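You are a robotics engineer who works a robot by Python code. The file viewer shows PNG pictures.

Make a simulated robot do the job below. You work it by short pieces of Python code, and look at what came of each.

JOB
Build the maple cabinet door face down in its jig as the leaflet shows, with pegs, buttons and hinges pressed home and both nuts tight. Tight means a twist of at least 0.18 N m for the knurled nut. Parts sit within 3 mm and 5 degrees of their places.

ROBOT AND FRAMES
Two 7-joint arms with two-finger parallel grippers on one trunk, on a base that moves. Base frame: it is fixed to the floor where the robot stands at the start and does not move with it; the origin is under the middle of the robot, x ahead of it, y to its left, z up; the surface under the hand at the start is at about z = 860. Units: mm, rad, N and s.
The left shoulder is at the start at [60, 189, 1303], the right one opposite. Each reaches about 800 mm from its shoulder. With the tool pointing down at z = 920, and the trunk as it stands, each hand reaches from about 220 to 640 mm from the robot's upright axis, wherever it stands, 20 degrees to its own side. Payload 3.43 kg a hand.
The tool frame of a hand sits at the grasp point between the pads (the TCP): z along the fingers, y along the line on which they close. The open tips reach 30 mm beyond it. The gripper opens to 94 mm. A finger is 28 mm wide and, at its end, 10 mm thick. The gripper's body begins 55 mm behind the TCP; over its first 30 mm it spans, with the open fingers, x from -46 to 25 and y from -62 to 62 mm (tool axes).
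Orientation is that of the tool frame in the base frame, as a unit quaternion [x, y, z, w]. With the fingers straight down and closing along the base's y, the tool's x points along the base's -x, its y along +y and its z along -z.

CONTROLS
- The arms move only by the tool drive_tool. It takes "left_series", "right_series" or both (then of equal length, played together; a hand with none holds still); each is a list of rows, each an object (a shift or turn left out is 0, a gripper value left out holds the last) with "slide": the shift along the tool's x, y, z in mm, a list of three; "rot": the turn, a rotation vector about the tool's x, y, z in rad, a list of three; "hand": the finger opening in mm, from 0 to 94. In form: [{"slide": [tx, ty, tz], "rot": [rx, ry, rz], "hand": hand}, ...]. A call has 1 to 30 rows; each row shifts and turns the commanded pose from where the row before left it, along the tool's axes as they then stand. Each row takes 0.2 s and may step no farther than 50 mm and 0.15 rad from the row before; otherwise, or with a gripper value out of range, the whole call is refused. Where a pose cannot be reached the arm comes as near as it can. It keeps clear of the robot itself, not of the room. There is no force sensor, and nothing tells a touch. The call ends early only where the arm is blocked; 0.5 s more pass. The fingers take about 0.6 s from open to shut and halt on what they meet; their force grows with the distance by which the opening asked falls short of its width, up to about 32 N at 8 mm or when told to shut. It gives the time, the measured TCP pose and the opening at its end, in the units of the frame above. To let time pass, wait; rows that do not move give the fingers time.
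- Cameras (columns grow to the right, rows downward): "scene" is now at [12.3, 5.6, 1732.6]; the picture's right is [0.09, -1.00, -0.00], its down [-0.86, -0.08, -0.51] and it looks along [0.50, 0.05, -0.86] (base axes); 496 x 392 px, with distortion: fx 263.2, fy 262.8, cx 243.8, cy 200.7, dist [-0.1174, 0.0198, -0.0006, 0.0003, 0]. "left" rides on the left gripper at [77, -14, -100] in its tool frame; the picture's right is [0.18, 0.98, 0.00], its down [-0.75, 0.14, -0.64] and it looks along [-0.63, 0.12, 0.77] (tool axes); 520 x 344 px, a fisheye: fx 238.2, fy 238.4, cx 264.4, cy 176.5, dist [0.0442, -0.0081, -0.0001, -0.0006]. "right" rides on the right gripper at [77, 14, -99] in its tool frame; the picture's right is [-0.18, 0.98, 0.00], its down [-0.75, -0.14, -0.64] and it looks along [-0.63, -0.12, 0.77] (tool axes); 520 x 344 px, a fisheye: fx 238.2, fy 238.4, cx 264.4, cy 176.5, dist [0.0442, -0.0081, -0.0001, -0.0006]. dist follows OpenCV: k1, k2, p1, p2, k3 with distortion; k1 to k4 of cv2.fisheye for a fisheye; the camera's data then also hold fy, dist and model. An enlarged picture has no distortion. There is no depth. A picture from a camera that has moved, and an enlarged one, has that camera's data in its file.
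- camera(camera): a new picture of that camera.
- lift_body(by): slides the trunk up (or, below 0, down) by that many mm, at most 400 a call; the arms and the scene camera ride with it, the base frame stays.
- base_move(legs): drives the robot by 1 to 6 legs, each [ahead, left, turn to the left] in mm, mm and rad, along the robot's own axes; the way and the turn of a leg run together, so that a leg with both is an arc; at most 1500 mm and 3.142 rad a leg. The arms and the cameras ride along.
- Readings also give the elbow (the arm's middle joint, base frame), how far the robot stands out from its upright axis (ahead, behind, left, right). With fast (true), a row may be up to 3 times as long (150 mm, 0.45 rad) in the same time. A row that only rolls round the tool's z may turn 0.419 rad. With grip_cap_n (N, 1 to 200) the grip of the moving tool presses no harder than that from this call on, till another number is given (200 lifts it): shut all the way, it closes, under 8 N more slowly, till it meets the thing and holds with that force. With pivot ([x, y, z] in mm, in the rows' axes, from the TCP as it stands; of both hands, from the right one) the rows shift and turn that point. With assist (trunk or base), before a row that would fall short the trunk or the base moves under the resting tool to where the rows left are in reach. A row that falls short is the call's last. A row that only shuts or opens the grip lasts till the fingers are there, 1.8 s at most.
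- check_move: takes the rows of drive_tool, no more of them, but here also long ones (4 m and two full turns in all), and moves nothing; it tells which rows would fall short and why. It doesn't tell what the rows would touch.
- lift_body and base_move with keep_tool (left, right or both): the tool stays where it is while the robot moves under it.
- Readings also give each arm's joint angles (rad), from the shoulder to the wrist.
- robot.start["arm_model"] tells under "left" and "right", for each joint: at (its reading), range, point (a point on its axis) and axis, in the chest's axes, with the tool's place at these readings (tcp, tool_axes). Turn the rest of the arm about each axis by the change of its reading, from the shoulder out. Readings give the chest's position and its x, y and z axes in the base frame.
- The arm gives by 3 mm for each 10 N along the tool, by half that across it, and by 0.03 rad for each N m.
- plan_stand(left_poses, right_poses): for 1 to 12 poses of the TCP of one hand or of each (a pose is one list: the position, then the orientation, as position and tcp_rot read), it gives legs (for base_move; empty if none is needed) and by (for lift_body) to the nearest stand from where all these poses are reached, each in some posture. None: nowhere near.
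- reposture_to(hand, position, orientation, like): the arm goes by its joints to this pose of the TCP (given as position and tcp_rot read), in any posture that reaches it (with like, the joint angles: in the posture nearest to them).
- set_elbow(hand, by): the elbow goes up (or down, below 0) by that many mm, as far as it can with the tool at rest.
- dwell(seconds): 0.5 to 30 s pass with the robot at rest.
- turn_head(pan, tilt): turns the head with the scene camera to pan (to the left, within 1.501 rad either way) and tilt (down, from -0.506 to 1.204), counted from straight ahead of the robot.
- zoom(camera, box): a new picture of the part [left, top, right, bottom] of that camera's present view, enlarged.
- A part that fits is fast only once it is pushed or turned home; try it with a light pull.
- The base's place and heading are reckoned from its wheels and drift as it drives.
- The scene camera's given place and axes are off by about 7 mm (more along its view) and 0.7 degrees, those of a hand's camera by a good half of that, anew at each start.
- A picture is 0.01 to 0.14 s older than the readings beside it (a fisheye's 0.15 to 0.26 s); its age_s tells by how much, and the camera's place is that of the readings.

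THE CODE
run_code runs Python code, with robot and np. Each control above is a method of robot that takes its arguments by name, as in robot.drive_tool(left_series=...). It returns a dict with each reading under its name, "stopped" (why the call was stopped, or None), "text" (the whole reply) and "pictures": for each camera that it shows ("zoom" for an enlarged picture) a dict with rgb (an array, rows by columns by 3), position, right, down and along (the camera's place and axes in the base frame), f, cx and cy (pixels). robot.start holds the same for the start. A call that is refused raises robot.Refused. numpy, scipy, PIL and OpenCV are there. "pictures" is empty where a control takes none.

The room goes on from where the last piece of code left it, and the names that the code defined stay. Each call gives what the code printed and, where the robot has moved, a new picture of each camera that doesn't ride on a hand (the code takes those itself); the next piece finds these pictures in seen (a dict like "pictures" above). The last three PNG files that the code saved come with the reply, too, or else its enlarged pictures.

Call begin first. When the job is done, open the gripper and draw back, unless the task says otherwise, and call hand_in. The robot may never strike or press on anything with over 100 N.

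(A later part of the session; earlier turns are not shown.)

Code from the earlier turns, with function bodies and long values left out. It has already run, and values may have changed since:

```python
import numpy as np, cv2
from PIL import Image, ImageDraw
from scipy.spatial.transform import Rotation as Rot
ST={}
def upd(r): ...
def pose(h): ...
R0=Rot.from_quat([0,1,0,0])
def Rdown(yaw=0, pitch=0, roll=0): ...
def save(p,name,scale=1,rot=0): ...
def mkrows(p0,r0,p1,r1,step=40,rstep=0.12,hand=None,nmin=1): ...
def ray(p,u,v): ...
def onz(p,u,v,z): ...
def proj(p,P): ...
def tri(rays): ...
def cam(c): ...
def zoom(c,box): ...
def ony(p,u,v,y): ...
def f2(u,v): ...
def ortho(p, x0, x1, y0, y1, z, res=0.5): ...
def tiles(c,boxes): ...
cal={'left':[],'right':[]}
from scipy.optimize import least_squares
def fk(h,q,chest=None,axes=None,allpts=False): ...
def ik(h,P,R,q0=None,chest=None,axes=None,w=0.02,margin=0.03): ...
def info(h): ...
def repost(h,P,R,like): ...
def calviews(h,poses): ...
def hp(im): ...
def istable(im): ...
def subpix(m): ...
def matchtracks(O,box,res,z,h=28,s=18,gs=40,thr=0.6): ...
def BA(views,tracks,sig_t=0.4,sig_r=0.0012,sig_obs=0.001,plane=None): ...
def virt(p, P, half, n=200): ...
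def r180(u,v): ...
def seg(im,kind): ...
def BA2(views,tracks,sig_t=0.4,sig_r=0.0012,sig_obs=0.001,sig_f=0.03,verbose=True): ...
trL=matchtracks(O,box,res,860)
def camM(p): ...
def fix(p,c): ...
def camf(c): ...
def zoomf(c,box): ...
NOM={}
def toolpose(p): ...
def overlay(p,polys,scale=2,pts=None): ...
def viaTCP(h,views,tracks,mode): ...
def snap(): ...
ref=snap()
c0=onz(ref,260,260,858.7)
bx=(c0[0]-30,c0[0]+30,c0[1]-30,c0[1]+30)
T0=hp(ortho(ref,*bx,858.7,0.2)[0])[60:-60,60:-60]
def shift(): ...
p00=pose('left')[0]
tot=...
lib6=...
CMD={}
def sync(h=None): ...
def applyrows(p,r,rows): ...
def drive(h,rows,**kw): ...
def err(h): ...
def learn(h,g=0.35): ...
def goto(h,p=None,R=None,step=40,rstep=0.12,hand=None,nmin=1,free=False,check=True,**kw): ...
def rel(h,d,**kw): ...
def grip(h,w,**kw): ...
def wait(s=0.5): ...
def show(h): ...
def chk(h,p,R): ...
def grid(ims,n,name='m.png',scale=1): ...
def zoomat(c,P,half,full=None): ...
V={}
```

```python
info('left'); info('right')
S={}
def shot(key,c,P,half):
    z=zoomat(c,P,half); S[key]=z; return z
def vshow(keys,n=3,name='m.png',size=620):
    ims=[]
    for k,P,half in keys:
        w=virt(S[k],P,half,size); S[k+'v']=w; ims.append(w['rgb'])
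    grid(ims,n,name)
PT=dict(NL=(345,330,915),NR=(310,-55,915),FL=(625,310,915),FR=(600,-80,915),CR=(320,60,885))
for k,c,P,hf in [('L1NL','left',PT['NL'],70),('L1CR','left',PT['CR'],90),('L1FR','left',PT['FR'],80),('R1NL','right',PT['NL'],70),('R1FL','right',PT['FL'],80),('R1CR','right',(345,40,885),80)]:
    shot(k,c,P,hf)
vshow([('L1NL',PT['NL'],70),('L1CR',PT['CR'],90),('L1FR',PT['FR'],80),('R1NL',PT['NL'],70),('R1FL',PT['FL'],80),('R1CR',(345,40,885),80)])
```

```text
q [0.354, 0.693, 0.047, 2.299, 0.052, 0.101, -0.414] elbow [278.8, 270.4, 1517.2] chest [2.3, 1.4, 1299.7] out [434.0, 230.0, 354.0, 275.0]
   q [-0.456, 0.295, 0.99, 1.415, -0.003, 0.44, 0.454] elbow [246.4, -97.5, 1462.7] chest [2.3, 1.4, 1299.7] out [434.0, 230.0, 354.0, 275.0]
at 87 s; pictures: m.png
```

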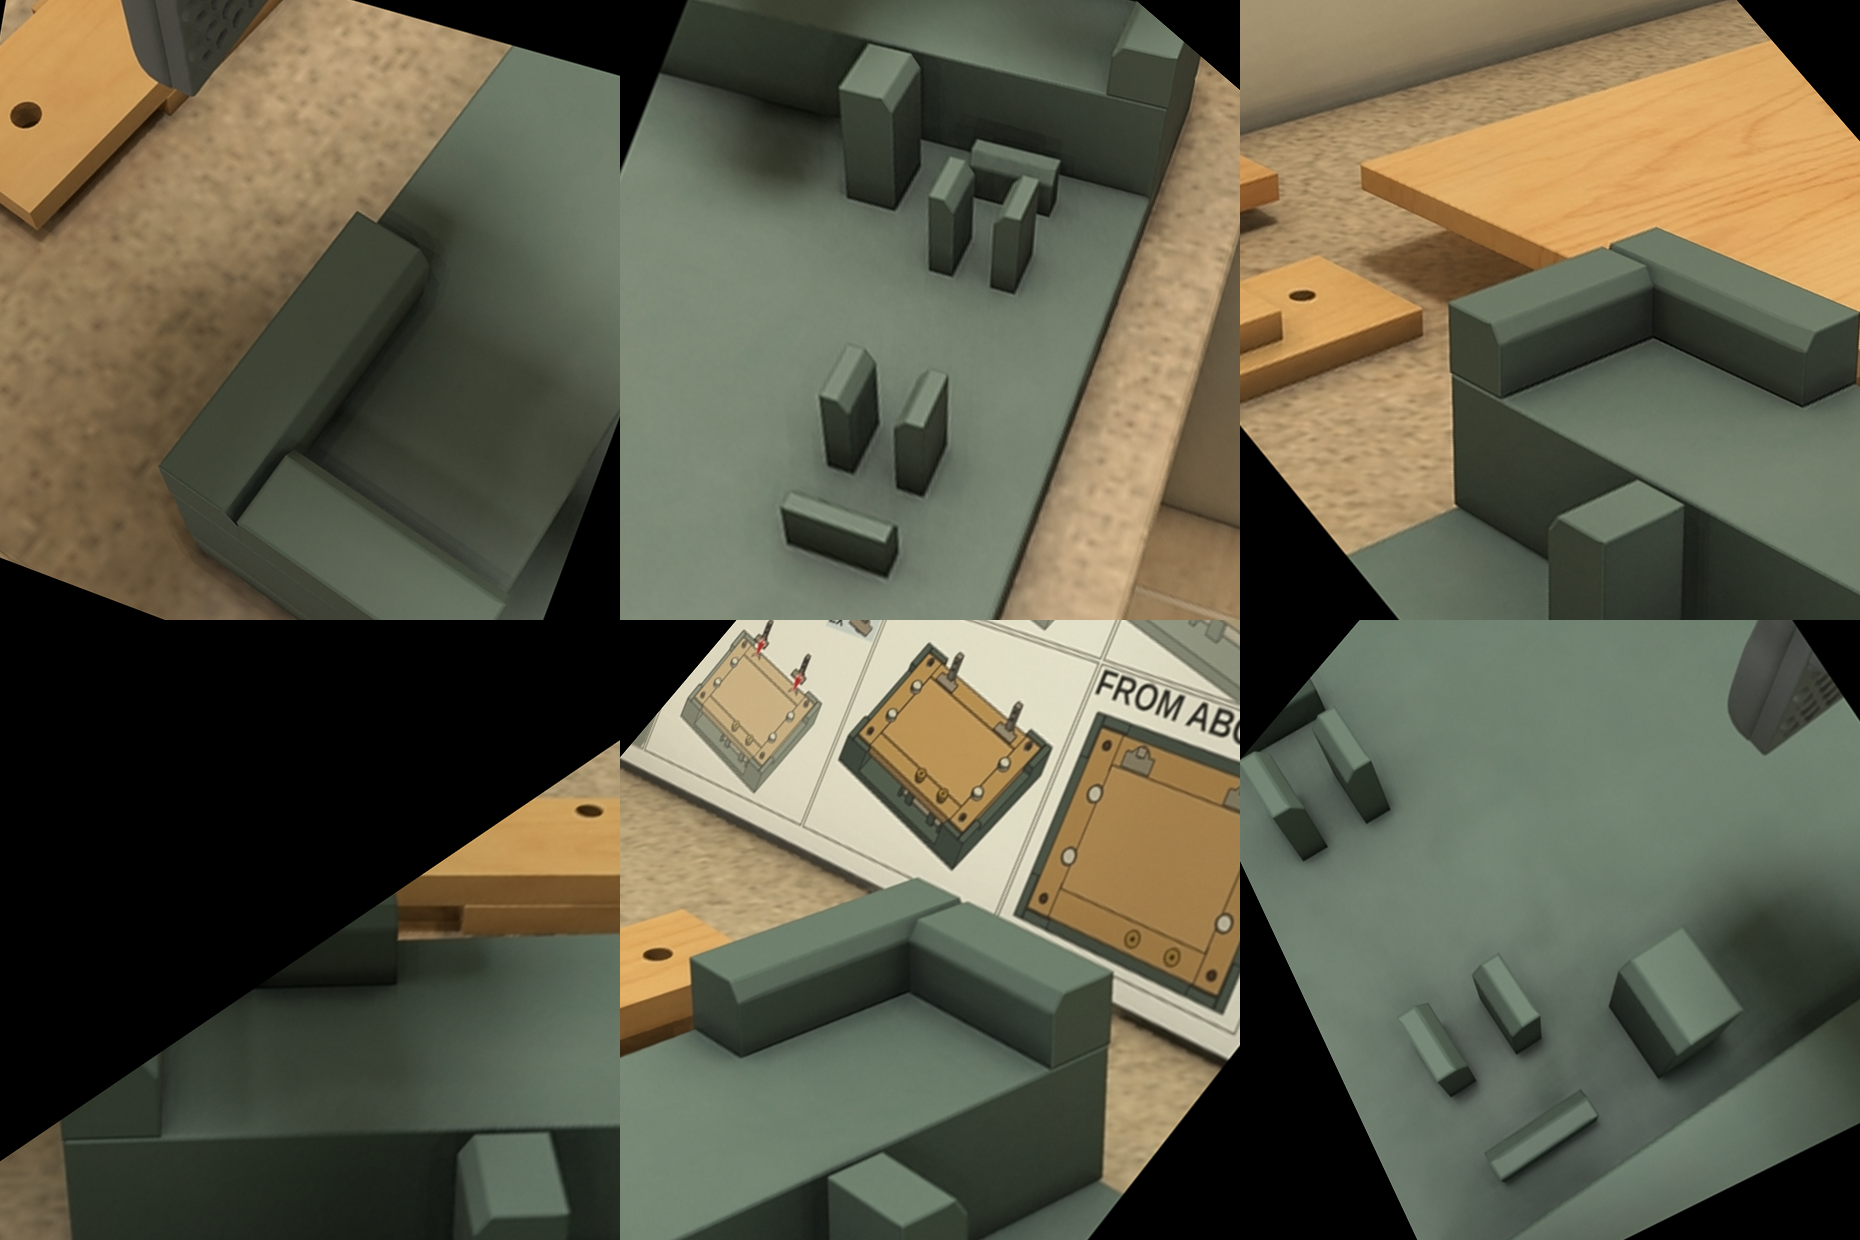

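```python
goto('left',[400,290,1100],Rdown(0)); goto('right',[400,-60,1100],Rdown(0))
r=upd(robot.lift_body(by=-70)); sync(); show('left'); show('right'); info('left'); info('right')
goto('right',[400,-200,1060],Rdown(0))
goto('left',[520,250,1010],Rdown(-4)); wait(); show('left'); info('left')
V['L2']=camf('left')
shot('L2FL','left',PT['FL'],70); shot('L2FR','left',PT['FR'],70)
goto('left',[420,140,1010],Rdown(-94)); wait(); show('left'); info('left')
V['L3']=camf('left')
shot('L3CR','left',(340,40,885),90); shot('L3FR','left',(590,-50,915),80); shot('L3NR','left',PT['NR'],70)
grid([np.rot90(V[k]['rgb'],2) for k in ['L2','L3']],2,'f.png',2)
vshow([('L2FL',PT['FL'],70),('L2FR',PT['FR'],70),('L3CR',(340,40,885),90),('L3FR',(590,-50,915),80),('L3NR',PT['NR'],70)])
```

```text
left [ 398.6  291.6 1032.2] ypr [ 0.11  0.   -0.34] gap 94.1 err [0. 0. 0.] [0. 0. 0.] t 90.1
right [ 398.2  -61.1 1029.7] ypr [ 0.34 -0.11 -0.  ] gap 94.0 err [0. 0. 0.] [0. 0. 0.] t 90.1
   q [0.295, 0.653, -0.068, 2.147, 0.01, 0.41, -0.304] elbow [262.3, 248.5, 1467.9] chest [1.9, 0.5, 1232.8] out [450.0, 230.0, 354.0, 273.0]
   q [-0.361, 0.127, 0.93, 1.468, -0.002, 0.611, 0.358] elbow [223.0, -125.2, 1436.3] chest [1.9, 0.5, 1232.8] out [450.0, 230.0, 354.0, 273.0]
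left [ 520.2  251.4 1007.8] ypr [-4.24  0.24  0.34] gap 94.1 err [ 0.2  1.4 -2.2] [ 0.35  0.22 -0.24] t 93.9
   q [0.133, 0.956, -0.138, 1.665, -0.012, 0.658, -0.195] elbow [327.3, 225.3, 1406.3] chest [2.6, 0.1, 1231.8] out [567.0, 230.0, 314.0, 262.0]
left [ 419.2  140.3 1008.9] ypr [-94.37  -0.01  -0.16] gap 94.1 err [-0.8  0.3 -1.1] [ 0.01  0.16 -0.37] t 97.6
   q [-0.133, 0.684, 0.019, 2.063, -0.003, 0.375, -1.511] elbow [286.4, 156.1, 1457.3] chest [0.7, -0.6, 1231.5] out [482.0, 230.0, 262.0, 262.0]
at 98 s; pictures: scene, f.png, m.png
```

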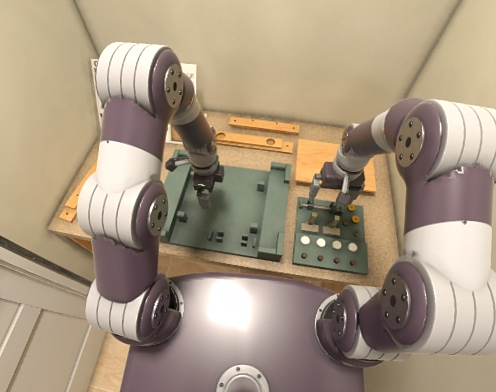

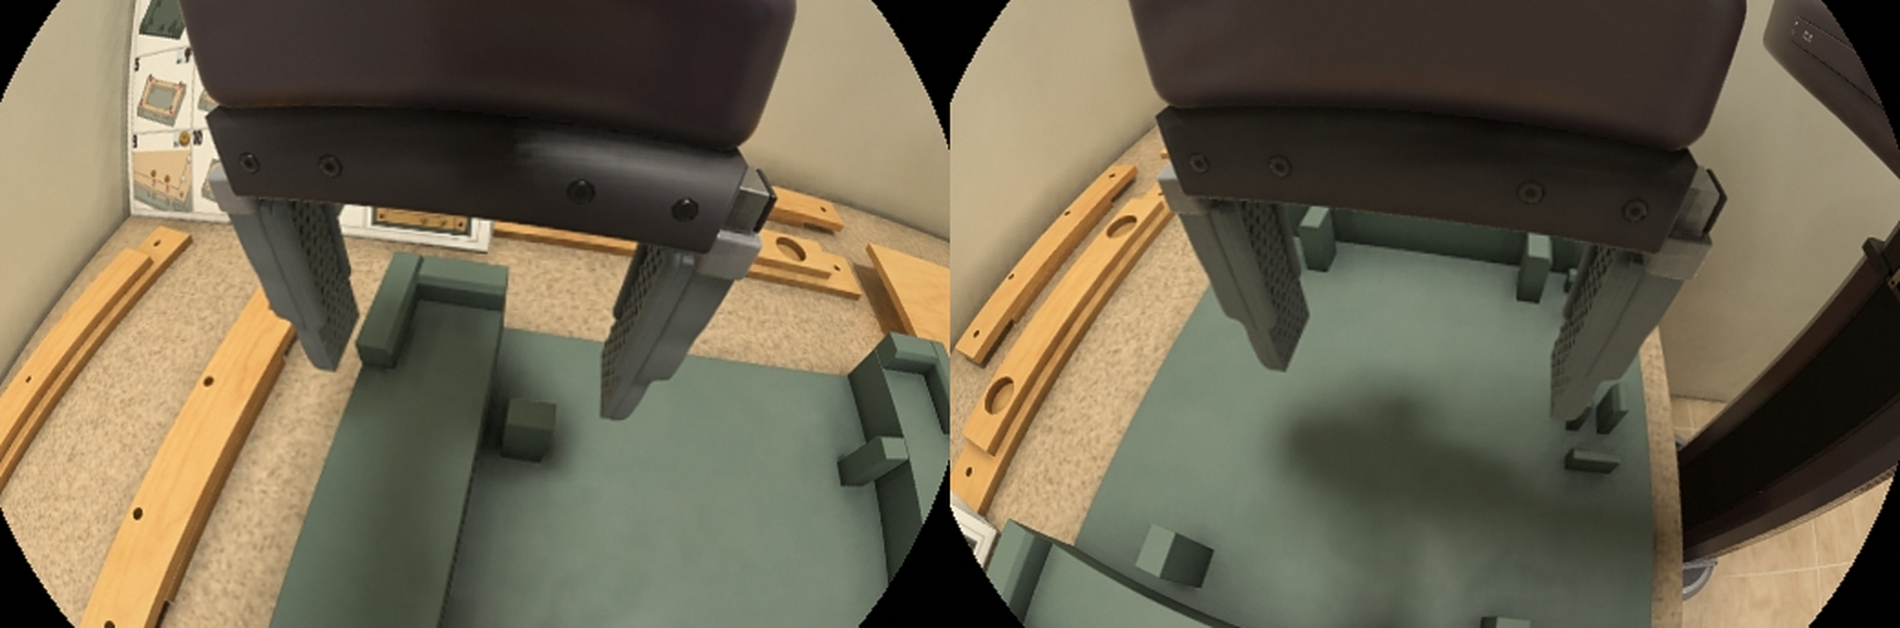

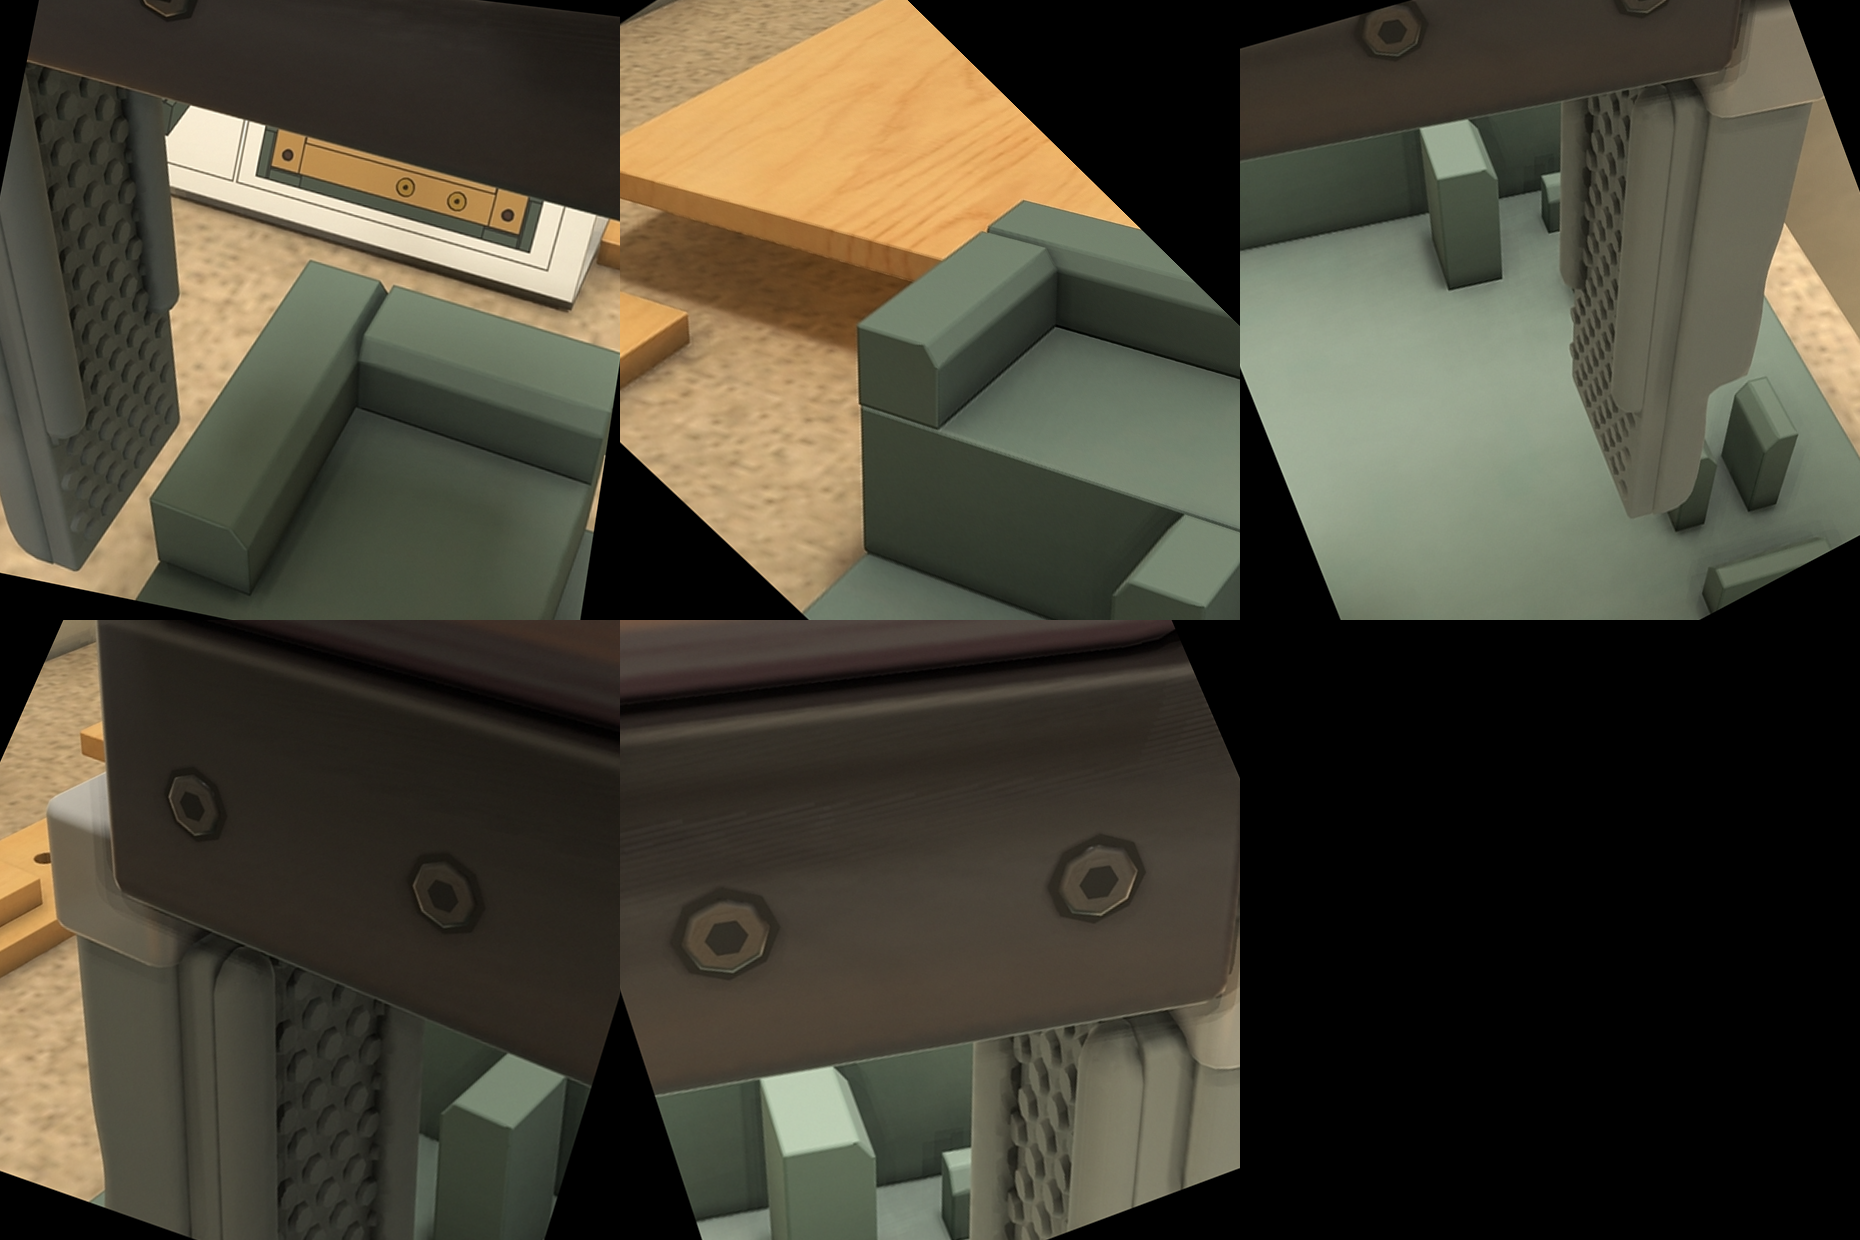

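```python
def T(*a):
    X,e=tri([ray(S[k+'v'],u,v) for k,u,v in a]); return X,np.array(e)
for n,a in dict(FLin=[('L2FL',358,407),('R1FL',290,372)],FLside=[('L2FL',249,593),('R1FL',121,436)],FLout=[('L2FL',311,261),('R1FL',299,258)],FLend=[('L2FL',591,484),('R1FL',433,448)],FLsideTop=[('L2FL',151,499),('R1FL',71,337)],
  FRin=[('L1FR',414,337),('L2FR',437,326)],FRend=[('L1FR',262,398),('L2FR',319,428)],FRendtop=[('L1FR',210,302),('L2FR',238,326)],FRbot=[('L1FR',216,506),('L2FR',246,551)],FRout=[('L1FR',416,228),('L2FR',404,200)],
  postNRbot=[('L1CR',226,198),('L3CR',209,289)],postNRbot2=[('L1CR',275,209),('L3CR',262,279)],postNRtop=[('L1CR',220,89),('L3CR',197,180)],postNRtop2=[('L1CR',250,44),('L3CR',181,127),('R1CR',502,390)]).items():
    print(n,*T(*a))
```

```text
FLin [600.89 291.22 913.43] [1.12 1.12]
FLside [551.47 296.23 912.86] [1.02 1.02]
FLout [621.33 308.95 931.9 ] [1.1 1.1]
FLend [597.35 241.32 913.61] [0.87 0.87]
FLsideTop [552.93 314.96 931.18] [0.99 0.99]
FRin [572.96 -90.11 912.61] [0.05 0.05]
FRend [577.5  -40.14 912.29] [0.07 0.07]
FRendtop [597.01 -41.97 930.55] [0.28 0.28]
FRbot [596.19 -41.85 874.14] [0. 0.]
FRout [ 591.09 -110.99  931.11] [0.12 0.12]
postNRbot [362.58  12.3  874.28] [0.08 0.08]
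postNRbot2 [345.63  13.14 873.93] [0.51 0.51]
postNRtop [362.43  11.27 918.47] [0.11 0.11]
postNRtop2 [360.28  -8.06 921.88] [1.1  0.66 0.6 ]
at 98 s; pictures: none, as the robot has not moved
```

```python
lib7=r'''
from scipy import ndimage as ndi
class Fr:
    def __init__(s,o,yaw): s.o=np.array([o[0],o[1],0.]); s.yaw=yaw
    @property
    def R(s): return Rot.from_euler('z',s.yaw,degrees=True)
    def w(s,P): return s.R.apply(np.array(P,float))+s.o
    def l(s,P): return s.R.inv().apply(np.array(P,float)-s.o)
    def v(s,d): return s.R.apply(np.array(d,float))
    def __repr__(s): return 'Fr(%s,%.3f)'%(s.o[:2],s.yaw)
def samp(p,P):
    sh=P.shape[:-1]; Q=P.reshape(-1,3)
    uv=proj(p,Q).astype(np.float32); uv[((Q-p['position'])@p['along'])<1]=-100
    m=uv.reshape(sh+(2,)); H,W=p['rgb'].shape[:2]
    return cv2.remap(p['rgb'],m[...,0],m[...,1],cv2.INTER_CUBIC,borderValue=0),(m[...,0]>1)&(m[...,0]<W-2)&(m[...,1]>1)&(m[...,1]<H-2)
def omap(p,F,c,half,z,n=620,tick=10,marks=(),gain=1.0,lines=False):
    # top-down map in frame F about c=(x,y): x up, y left
    res=2*half/n; k=np.arange(n)-(n-1)/2
    X,Y=np.meshgrid(c[0]-k*res,c[1]-k*res,indexing='ij')
    im,ok=samp(p,F.w(np.stack([X.ravel(),Y.ravel(),np.full(X.size,z)],1)).reshape(n,n,3))
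    im=Image.fromarray(np.clip(im*float(gain),0,255).astype(np.uint8)); d=ImageDraw.Draw(im)
    px=lambda x,y:((c[1]-y)/res+(n-1)/2,(c[0]-x)/res+(n-1)/2)
    xs=np.arange(np.ceil((c[0]-half)/tick)*tick,c[0]+half,tick); ys=np.arange(np.ceil((c[1]-half)/tick)*tick,c[1]+half,tick)
    for x in xs: d.text((2,px(x,0)[1]-5),'%g'%x,fill=(255,255,0))
    for y in ys: d.text((px(0,y)[0]-8,2),'%g'%y,fill=(255,255,0))
    for x in xs:
        for y in ys:
            u,v=px(x,y); d.line([u-2,v,u+2,v],fill=(255,255,0)); d.line([u,v-2,u,v+2],fill=(255,255,0))
    for m in marks:
        if len(m)==3:
            u,v=px(m[0],m[1]); r=m[2]/res; d.ellipse([u-r,v-r,u+r,v+r],outline=(255,0,0))
        else: d.line([px(m[0],m[1]),px(m[2],m[3])],fill=(255,0,0))
    return np.array(im)
def circ(p,F,c,r,z,search=3.0,sign=0,arc=None,fixr=False,res=0.05):
    # fit a circle in plane z; sign +1: brighter outside, -1: brighter inside
    c=np.array(c[:2],float); th=np.radians(np.arange(0,360,5) if arc is None else np.arange(arc[0],arc[1],4))
    D=np.stack([np.cos(th),np.sin(th)],1)
    for s in (search,min(search,1.2),min(search,0.7)):
        t=np.arange(max(0.3,r-s),r+s,res); Q=c+D[:,None,:]*t[None,:,None]
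        im,ok=samp(p,F.w(np.c_[Q.reshape(-1,2),np.full(Q.size//2,z)]).reshape(len(th),len(t),3))
        g=ndi.gaussian_filter1d(im.astype(np.float32),0.2/res,axis=1,order=1,mode='nearest')
        g=np.linalg.norm(g,axis=2) if sign==0 else sign*g.sum(2)
        i=g.argmax(1); good=ok.all(1)&(i>0)&(i<len(t)-1); E=(c+D*t[i][:,None])[good]
        if len(E)<8: return None
        if fixr: sol=least_squares(lambda x:np.linalg.norm(E-x,axis=1)-r,c,loss='cauchy',f_scale=0.15); c=sol.x
        else: sol=least_squares(lambda x:np.linalg.norm(E-x[:2],axis=1)-x[2],np.r_[c,r],loss='cauchy',f_scale=0.15); c=sol.x[:2]; r=sol.x[2]
    return np.r_[c,r,np.median(np.abs(sol.fun)),np.mean(np.abs(sol.fun)<0.25)*len(E)/len(th)]
def edge(p,F,a,b,search=3.0,sign=0,res=0.05,n=40,nrm=None):
    # a,b: 3D ends in frame F. Returns the ends moved onto the edge (moved horizontally, or along nrm), and the scatter. sign +1: brighter to the left of a->b
    a=np.array(a,float);b=np.array(b,float); u=(b-a)/np.linalg.norm(b-a)
    N=np.cross([0,0,1.],u) if nrm is None else np.array(nrm,float); N/=np.linalg.norm(N)
    s=np.linspace(0,1,n*4); t=np.arange(-search,search,res)
    Q=a+s[:,None,None]*(b-a)+t[None,:,None]*N
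    im,ok=samp(p,F.w(Q.reshape(-1,3)).reshape(Q.shape)); im=im.astype(np.float32).reshape(n,4,len(t),3).mean(1); ok=ok.reshape(n,4,-1).all((1,2)); s=s.reshape(n,4).mean(1)
    g=ndi.gaussian_filter1d(im,0.2/res,axis=1,order=1,mode='nearest'); g=np.linalg.norm(g,axis=2) if sign==0 else sign*g.sum(2)
    i=g.argmax(1); good=ok&(i>0)&(i<len(t)-1)
    if good.sum()<5: return None
    sol=least_squares(lambda x:x[0]+(x[1]-x[0])*s[good]-t[i][good],[np.median(t[i][good])]*2,loss='cauchy',f_scale=0.15)
    return a+N*sol.x[0],b+N*sol.x[1],round(float(np.median(np.abs(sol.fun))),2),round(float(np.mean(np.abs(sol.fun)<0.3)*good.mean()),2)
'''
open('/workdir/lib7.py','w').write(lib7); exec(lib7)
J=Fr((586.9,100.5),-4.19); J.o=J.w((-141,0,0))
print(J)
goto('left',[440,140,1040],Rdown(-4.2))
goto('left',J.w((-60,30,1000)),Rdown(-4.2)); wait(); show('left'); info('left')
shot('L4CR','left',J.w((-120,-50,890)),90)
goto('left',J.w((-70,170,1020)),Rdown(-4.2)); wait(); show('left'); info('left')
shot('L5NL','left',J.w((-115,165,912)),70)
grid([omap(S['L4CR'],J,(-115,-60),90,874,900),omap(S['L5NL'],J,(-115,165),60,931,900)],2)
```

```text
Fr([446.28 110.8 ],-4.190)
  note: off by [-0.83 -0.91 -4.  ] [ 0.22 -0.24 -0.27]
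left [388.2 144.2 996.4] ypr [-4.47  0.01  0.23] gap 94.1 err [-0.43 -0.91 -3.6 ] [ 0.23 -0.01 -0.27] t 102.6
   q [-0.136, 0.625, 0.119, 2.133, -0.014, 0.264, 0.072] elbow [284.8, 157.1, 1456.4] chest [0.5, -0.5, 1231.5] out [447.0, 230.0, 262.0, 262.0]
left [ 388.4  283.9 1018.5] ypr [-4.47  0.01  0.23] gap 94.1 err [-0.48 -1.56 -1.5 ] [ 0.23 -0.01 -0.27] t 104.4
   q [0.283, 0.576, 0.103, 2.107, -0.007, 0.351, -0.354] elbow [265.5, 249.5, 1466.7] chest [1.7, 0.6, 1231.7] out [447.0, 230.0, 347.0, 262.0]
at 104 s; pictures: scene, m.png
```

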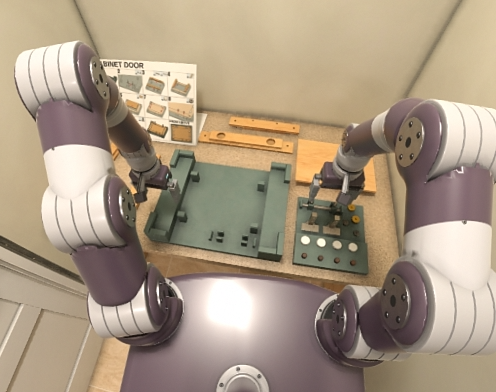

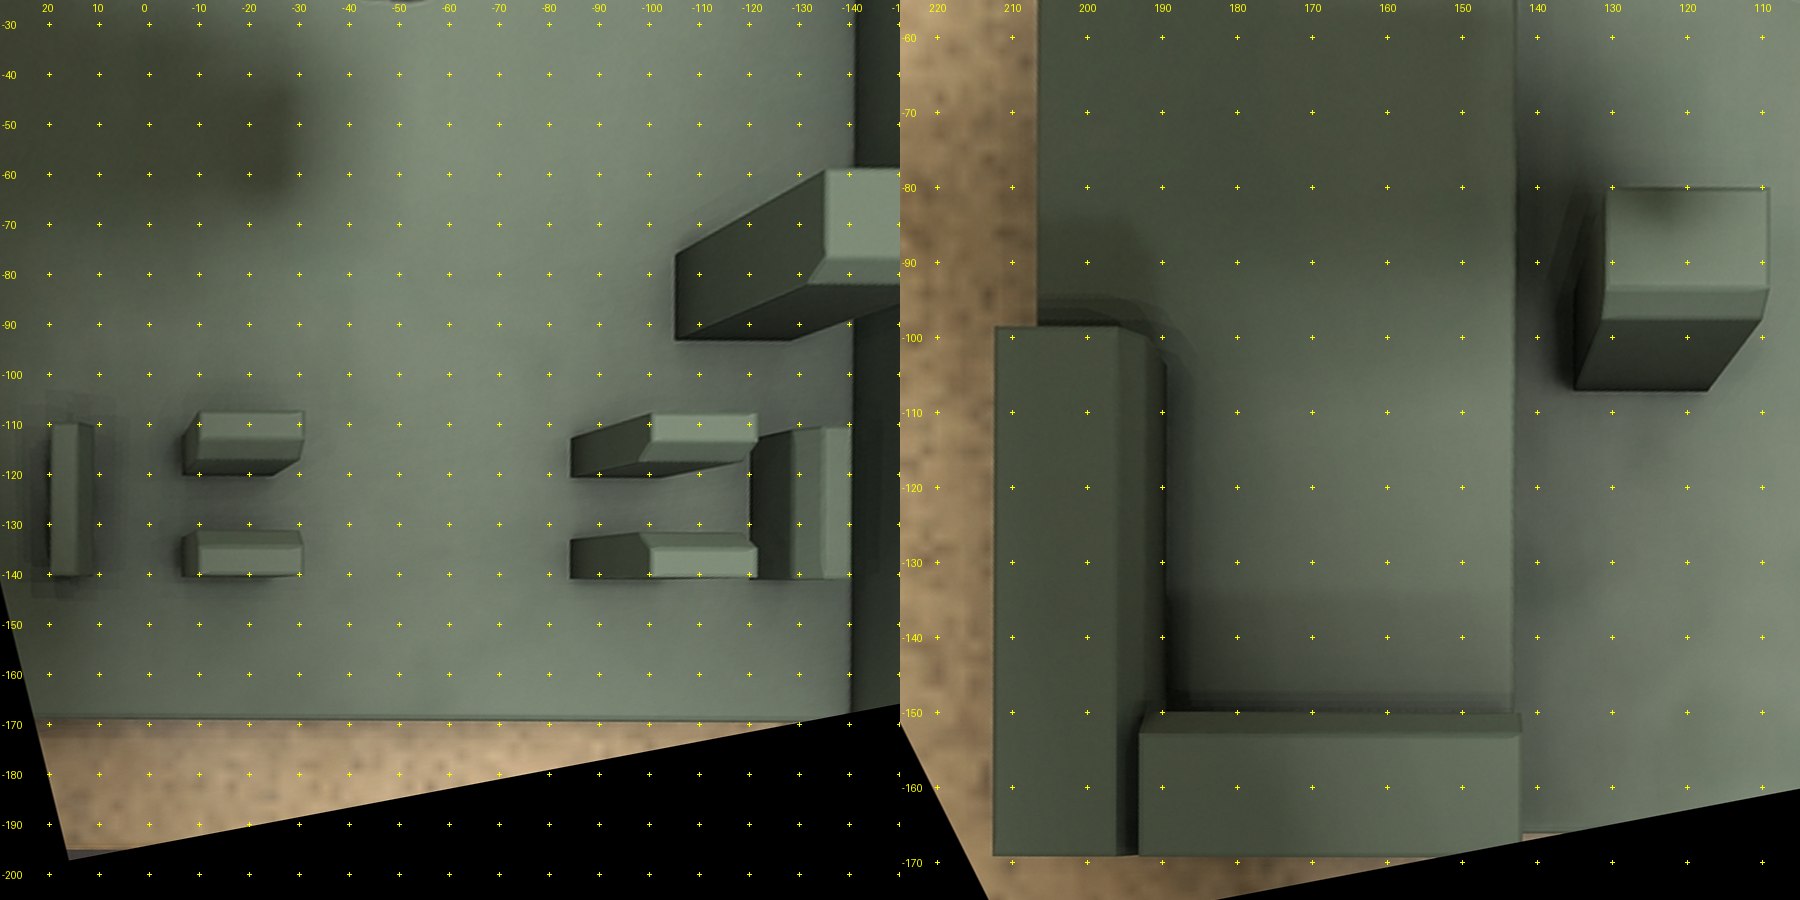

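```python
J=Fr(J.w((-4.4,0.9,0)),-4.19); print(J)
learn('left',0.6)
goto('left',[360,400,1060],Rdown(0),free=True)
W=Fr((0,0),0)
feat=dict(b0=(330.5,-159,885),b1=(326.9,-208.8,885),b2=(323.3,-258.4,885),b3=(319.7,-308.4,885),n1=(425.1,-333,879))
v0=fix(cal['right'][0]['full'],'right')
feat['n0']=onz(v0,*r180(291,221),879); feat['w0']=onz(v0,*r180(284,262),875); feat['w1']=onz(v0,*r180(314,281),875)
print(feat)
def visible(p,P,gap=94):
    # is P clear of the hand's body and fingers, and inside the picture?
    uv=proj(p,P)[0]
    if not(15<uv[0]<505 and 12<uv[1]<332) or np.hypot(uv[0]-264,uv[1]-176)>245: return False
    t,R=toolpose(p); a=R.inv().apply(p['position']-t); b=R.inv().apply(np.array(P,float)-t)
    Q=a+np.linspace(0,1,200)[:,None]*(b-a)
    body=(Q[:,2]<-38)&(Q[:,0]<32)&(np.abs(Q[:,1])<72)&(Q[:,0]>-50)
    fing=(Q[:,2]<38)&(np.abs(Q[:,0])<22)&(np.abs(Q[:,1])>gap/2-9)&(np.abs(Q[:,1])<gap/2+28)
    return not (body|fing).any()
cal2=[]
for P,a in [([400,-290,1000],(0,0,0)),([390,-290,985],(50,0,0)),([380,-280,990],(90,0,0)),([370,-290,1000],(135,0,0)),([400,-270,1100],(60,0,0)),([400,-280,1000],(0,18,0)),([380,-270,1000],(0,-10,0)),([390,-280,990],(-45,0,0)),([380,-290,985],(-90,0,0)),([360,-300,1000],(-90,12,0)),([360,-290,1080],(-60,0,0)),([390,-300,975],(0,0,0))]:
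    try: goto('right',P,Rdown(*a),free=True)
    except RuntimeError as e: print(P,a,e); continue
    wait(); f=camf('right'); v=dict(full=f,z={})
    for n,Q in feat.items():
        if visible(f,Q): v['z'][n]=zoomat('right',Q,26,f)
    cal2.append(v); show('right'); print('  ',list(v['z']),ST['right_joint angles'])
```

```text
Fr([441.95 112.02],-4.190)
{'b0': (330.5, -159, 885), 'b1': (326.9, -208.8, 885), 'b2': (323.3, -258.4, 885), 'b3': (319.7, -308.4, 885), 'n1': (425.1, -333, 879), 'n0': array([ 467.14, -323.84,  879.  ]), 'w0': array([ 410.17, -300.01,  875.  ]), 'w1': array([ 375.5, -332.8,  875. ])}
right [ 400.1 -288.4 1001. ] ypr [-0.23 -0.   -0.11] gap 94.0 err [0.14 1.01 0.58] [-0.11  0.   -0.19] t 107.7
   ['b3', 'n1', 'n0', 'w0', 'w1'] [0.29, 0.18, 0.958, 1.484, -0.002, 0.518, -0.284]
right [ 390.  -290.6  984. ] ypr [49.8  -0.35  0.22] gap 94.0 err [-0.03 -0.36 -0.65] [ 0.28 -0.08 -0.17] t 110.1
   ['b2', 'b3', 'n1', 'w0', 'w1'] [0.305, 0.201, 0.974, 1.503, 0.014, 0.464, -1.189]
right [ 380.3 -279.1  990.2] ypr [89.84  0.08  0.08] gap 94.0 err [0.27 0.72 0.27] [-0.08  0.08 -0.11] t 112.2
   ['b3', 'n1', 'n0', 'w0', 'w1'] [0.279, 0.155, 0.981, 1.56, -0.002, 0.447, -1.845]
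right [ 370.1 -289.9 1000.6] ypr [134.97  -0.08   0.41] gap 94.0 err [0.07 0.06 0.39] [-0.15  0.22 -0.06] t 114.5
   ['b2', 'b3', 'n1', 'w0', 'w1'] [0.316, 0.099, 0.983, 1.59, -0.014, 0.473, -2.66]
right [ 399.9 -270.6 1100.2] ypr [59.9   0.14  0.21] gap 94.0 err [-0.14 -0.18  0.17] [-0.06  0.18 -0.06] t 117.9
   ['b1', 'b2', 'n1', 'n0', 'w0', 'w1'] [0.239, -0.009, 0.791, 1.592, 0.002, 0.77, -1.286]
right [ 399.1 -279.8 1000.4] ypr [-0.36 17.83 -0.06] gap 94.0 err [-0.58  0.17  0.26] [-0.03 -0.11 -0.22] t 121.4
   ['b0', 'b1', 'b2', 'b3', 'n1', 'w0', 'w1'] [0.225, 0.456, 0.756, 1.333, -0.087, 0.902, -0.157]
right [ 380.7 -271.4 1000.5] ypr [-0.12 -9.76  0.01] gap 94.0 err [ 0.35 -1.64  0.71] [ 0.05  0.16 -0.07] t 123.4
   ['b2', 'b3', 'n1', 'n0', 'w0', 'w1'] [0.276, 0.058, 1.018, 1.696, 0.218, 0.208, -0.485]
right [ 388.9 -280.3  990.5] ypr [-44.92  -0.04  -0.11] gap 94.0 err [-0.68 -0.2   0.29] [-0.11  0.04  0.09] t 125.8
   ['b2', 'b3', 'n1', 'w0', 'w1'] [0.271, 0.272, 0.845, 1.611, -0.002, 0.414, 0.517]
right [ 379.4 -289.4  985.1] ypr [-90.    -0.08  -0.08] gap 94.0 err [-0.39  0.43  0.07] [-0.05  0.05  0.06] t 128.1
   ['b1', 'b2', 'n1', 'w0', 'w1'] [0.305, 0.271, 0.853, 1.63, -0.005, 0.387, 1.271]
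right [ 358.7 -301.  1001.3] ypr [-90.    11.86   0.  ] gap 94.0 err [-0.85 -0.65  0.85] [-0.09  0.   -0.03] t 130.1
   ['b1', 'b2', 'b3', 'w0', 'w1'] [0.476, 0.216, 0.845, 1.644, 0.353, 0.559, 0.785]
right [ 360.5 -291.1 1079.1] ypr [-60.     0.16   0.04] gap 94.0 err [ 0.5  -0.64 -0.69] [ 0.19  0.02 -0.06] t 132.1
   ['b2', 'b3', 'n1', 'w0', 'w1'] [0.332, -0.016, 0.749, 1.782, 0.003, 0.628, 0.712]
right [ 389.9 -301.3  974.2] ypr [ 0.11 -0.    0.34] gap 94.0 err [-0.06 -0.85 -0.55] [ 0.22 -0.04  0.03] t 134.8
   ['b0', 'b1', 'b2', 'b3', 'n1', 'w0', 'w1'] [0.33, 0.309, 0.845, 1.58, 0.01, 0.41, -0.342]
at 135 s; pictures: scene, 418_zoom.png, 419_zoom.png, 420_zoom.png
```

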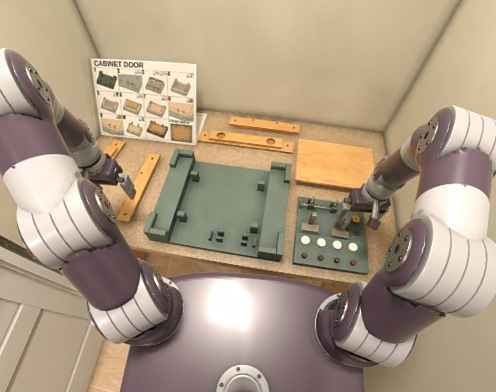

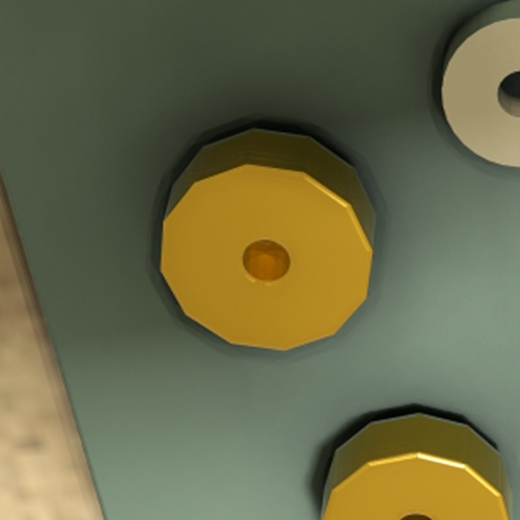

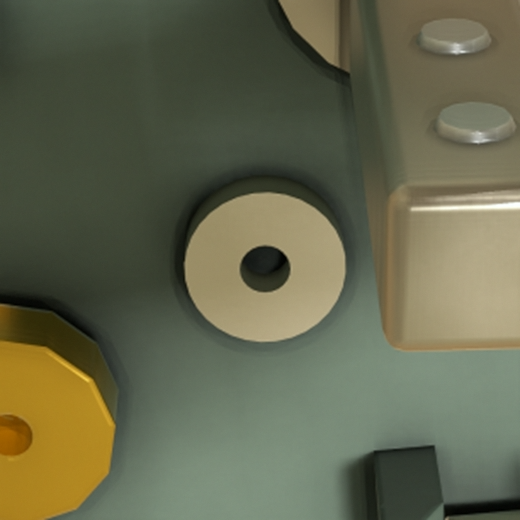

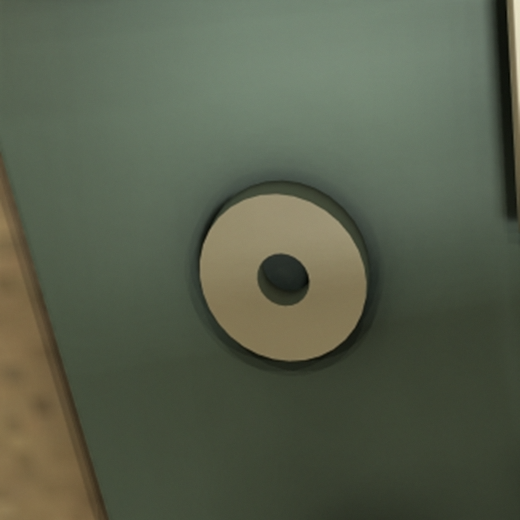

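```python
ref=fix(cal['right'][0]['full'],'right')
goto('right',[390,-300,1080]); goto('right',[400,-260,1080],Rdown(0)); wait()
now=camf('right'); S['tray']=zoomat('right',(400,-230,880),90)
TR=Fr((0,0),-4.15)
c=TR.l((390,-230,0))
grid([omap(ref,TR,c,100,880),omap(now,TR,c,100,880),omap(S['tray'],TR,c,100,880)],3)
t1=fix(cal['right'][2]['tiles'][2],'right'); t2=fix(cal['right'][3]['tiles'][2],'right'); t3=fix(cal['right'][1]['tiles'][2],'right')
g=lambda u,v:(519-u,519-v)
print('hinge top',tri([ray(t1,*g(214,268)),ray(t2,*g(318,421)),ray(t3,*g(200,364))]))
print('stud R',tri([ray(t1,*g(513,254)),ray(t2,*g(298,121)),ray(t3,*g(408,157))]))
print('stud L',tri([ray(t1,*g(440,13)),ray(t3,*g(162,9))]))
```

```text
hinge top (array([ 392.63, -248.72,  937.37]), [0.5750405685072417, 1.1943649163219037, 0.6361637261576286])
stud R (array([ 459.53, -256.95,  937.19]), [0.752509528221035, 1.3389140189504776, 0.6303127595152559])
stud L (array([ 464.26, -181.35,  937.62]), [0.5815924952220052, 0.5815924952219282])
at 138 s; pictures: scene, m.png
```

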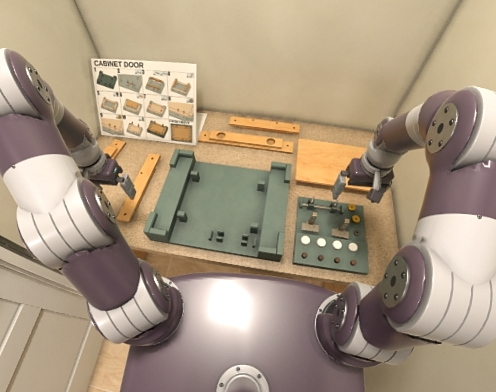

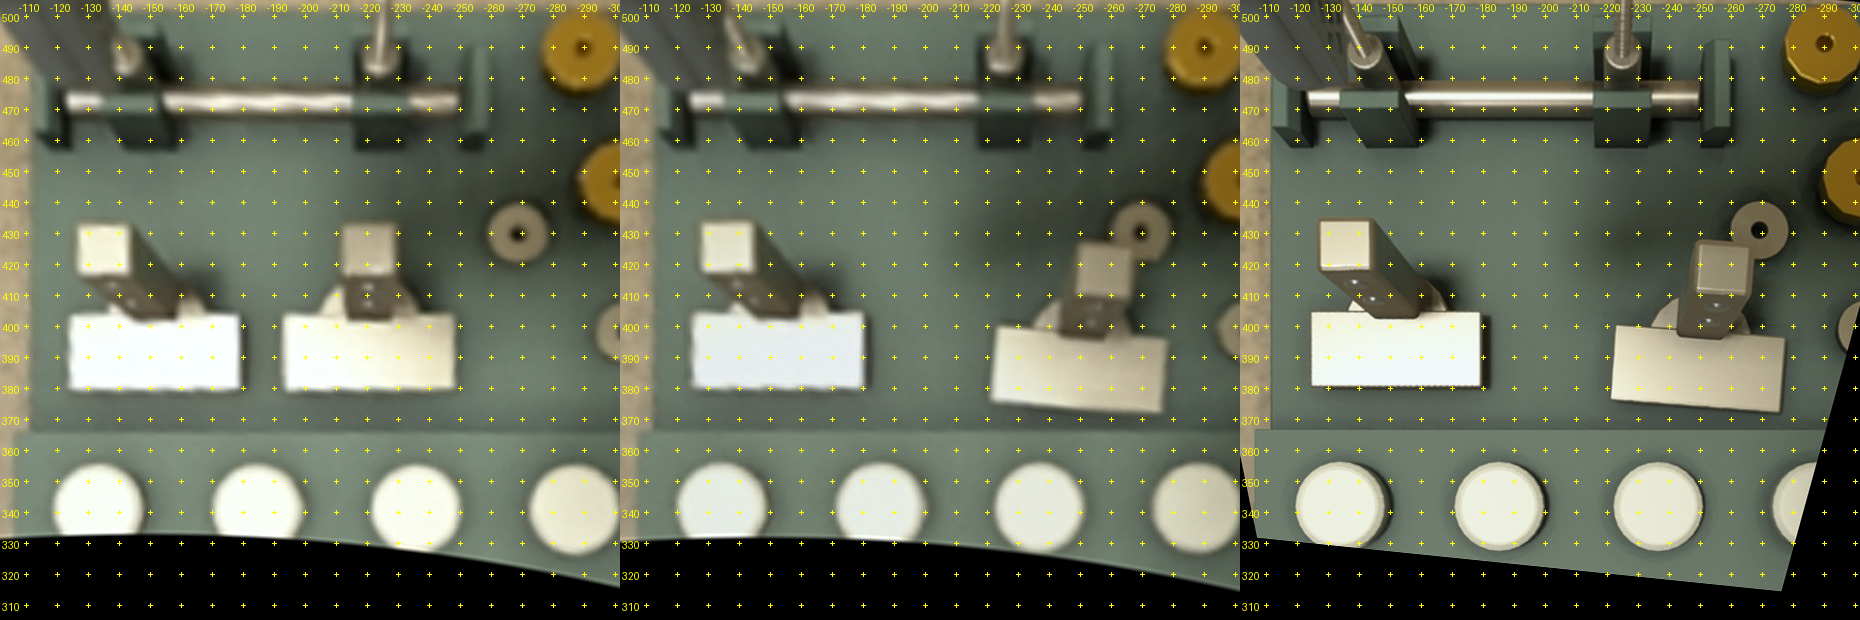

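```python
c=TR.l((390,-260,0))
ims=[omap(fix(v['full'],'right'),TR,c,70,880,300,tick=20) for v in cal['right'][4:]]+[omap(V['R1'],TR,c,70,880,300,tick=20)]+[omap(v['full'],TR,c,70,880,300,tick=20) for v in cal2]
grid(ims,6)
```

```text
at 138 s; pictures: m.png
```

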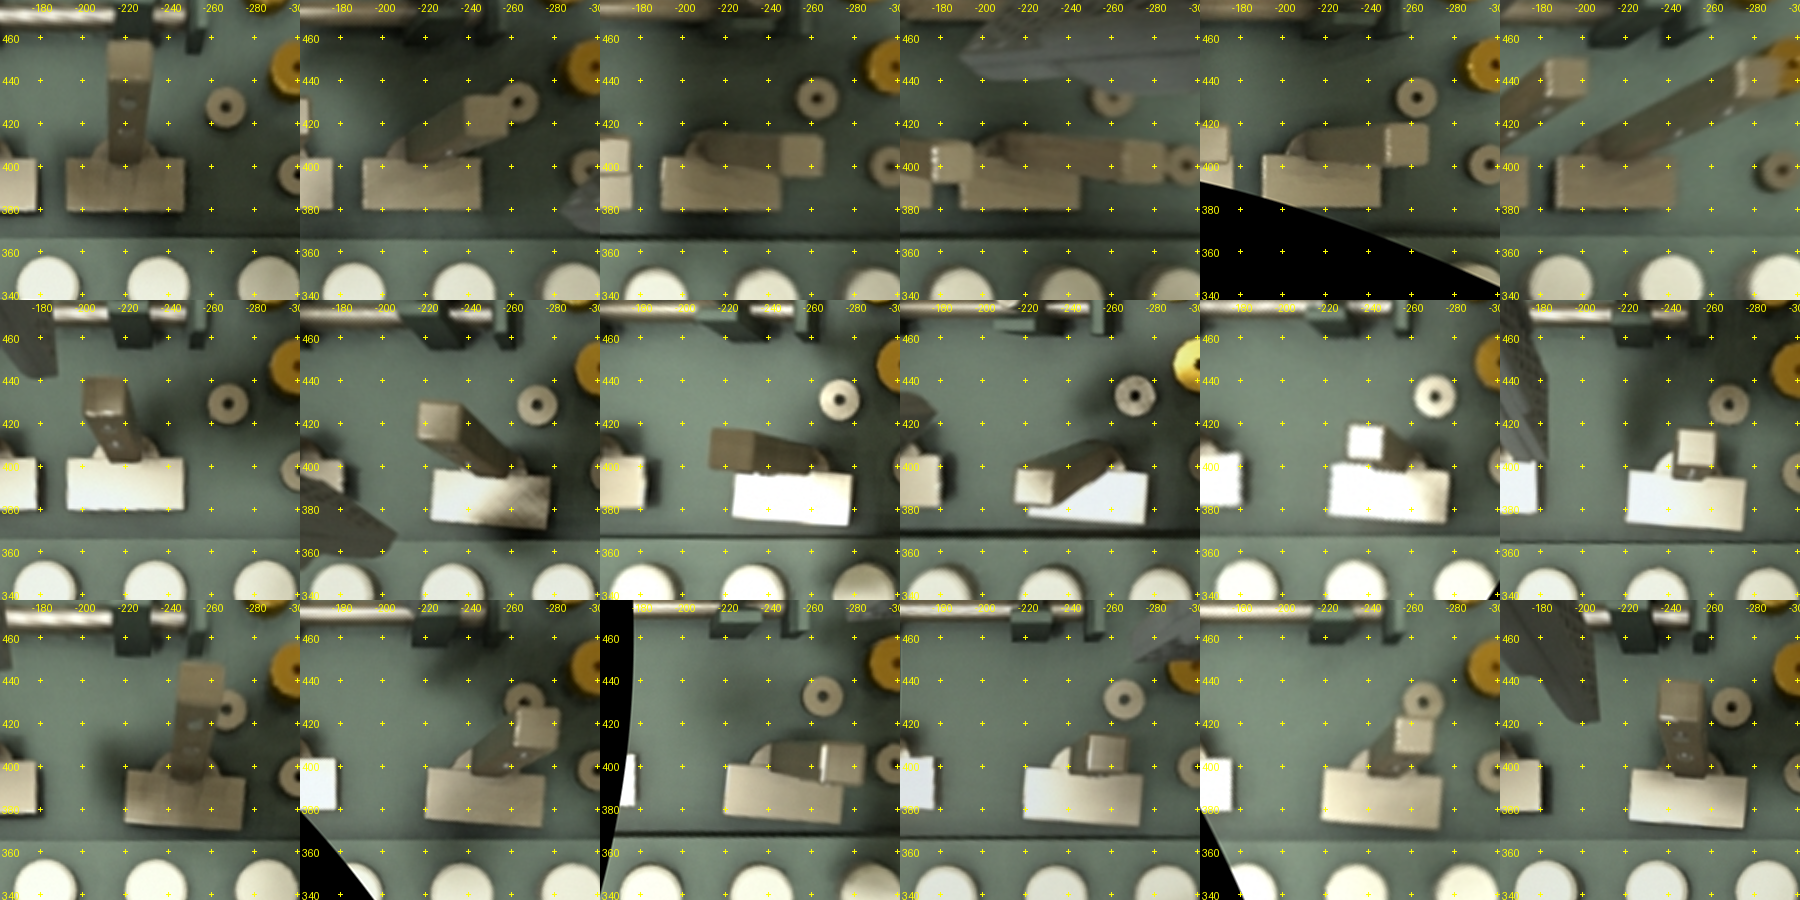

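```python
def nomview(p): M=p['nomM']; return dict(position=p['nomC'],right=M[:,0],down=M[:,1],along=M[:,2])
def nomdir(p,d): return p['nomM']@camM(p).T@d
tracks=[];names=[];ims=[]
for n,P in feat.items():
    tr=[];P=np.array(P,float)
    for vi,v in enumerate(cal2):
        if n not in v['z']: continue
        z=v['z'][n]
        if n[0]=='b':
            w=virt(z,P,22,200); m=ndi.binary_fill_holes(seg(w['rgb'],'b')&w['ok']); lab,k=ndi.label(ndi.binary_opening(m,iterations=2)); l=lab[100,100]
            if l==0: continue
            m=lab==l; md=ndi.binary_dilation(m,iterations=3)
            if (md&~w['ok']).any() or md[0].any() or md[-1].any() or md[:,0].any() or md[:,-1].any(): continue
            cy,cx=ndi.center_of_mass(m); d=ray(w,cx,cy)[1]
        else:
            r=circ(z,W,P,9.5 if n[0]=='w' else 3.0,P[2],search=3.5 if n[0]=='w' else 2.5,sign=-1 if n[0]=='w' else 1)
            if r is None or r[4]<0.6: continue
            d=np.r_[r[:2],P[2]]-z['position']; d/=np.linalg.norm(d); ims.append(omap(z,W,P,16,P[2],160,marks=[r[:3]]))
        tr.append((vi,nomdir(z,d)))
    print(n,len(tr),r if n[0]!='b' else '')
    if len(tr)>=3: tracks.append(tr); names.append(n)
grid(ims,11)
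mR,X=BA([dict(full=nomview(v['full'])) for v in cal2],tracks,sig_t=0.55,sig_r=0.001,sig_obs=0.0005); TP=dict(zip(names,X)); print(TP)
```

```text
b0 2 
b1 5 
b2 9 
b3 10 
n1 11 [ 424.24 -332.8     2.84    0.      1.  ]
n0 4 [ 467.98 -322.34    2.82    0.04    1.  ]
w0 12 [ 410.33 -299.38    9.23    0.      1.  ]
w1 12 [ 375.86 -331.82    9.23    0.      1.  ]
mount dt [  0.21   5.35 -12.21] +- [0.67 1.07 1.4 ] dr deg [-0.12  0.17  0.06] +- [0.12 0.25 0.3 ]
per view [[-0.56 -0.54  0.3  -0.03  0.02 -0.03]
 [ 0.41  0.06  0.2   0.01 -0.02  0.02]
 [ 0.14  0.74  0.05  0.03 -0.01  0.01]
 [ 0.46 -0.7   0.07 -0.03 -0.02 -0.  ]
 [-1.    0.    0.62  0.01  0.06  0.01]
 [ 0.75  0.09 -0.37  0.01 -0.04  0.02]
 [ 0.56 -0.45  0.19 -0.02 -0.02  0.01]
 [ 0.11  0.66 -0.34  0.03  0.   -0.01]
 [-0.51  0.35 -0.43  0.02  0.02 -0.02]
 [ 0.12  0.02 -0.55 -0.   -0.01 -0.03]
 [ 0.07 -0.61 -0.57 -0.02  0.01 -0.  ]
 [-0.55  0.39  0.83  0.01 -0.01  0.02]]
rms obs (mrad) 0.17349331923022826 n 63
{'b1': array([ 327.05, -207.68,  885.41]), 'b2': array([ 322.92, -257.97,  885.35]), 'b3': array([ 318.89, -308.32,  885.35]), 'n1': array([ 425.19, -334.06,  879.3 ]), 'n0': array([ 469.85, -324.84,  879.41]), 'w0': array([ 412.73, -299.99,  872.14]), 'w1': array([ 376.73, -333.3 ,  872.04])}
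at 138 s; pictures: m.png
```

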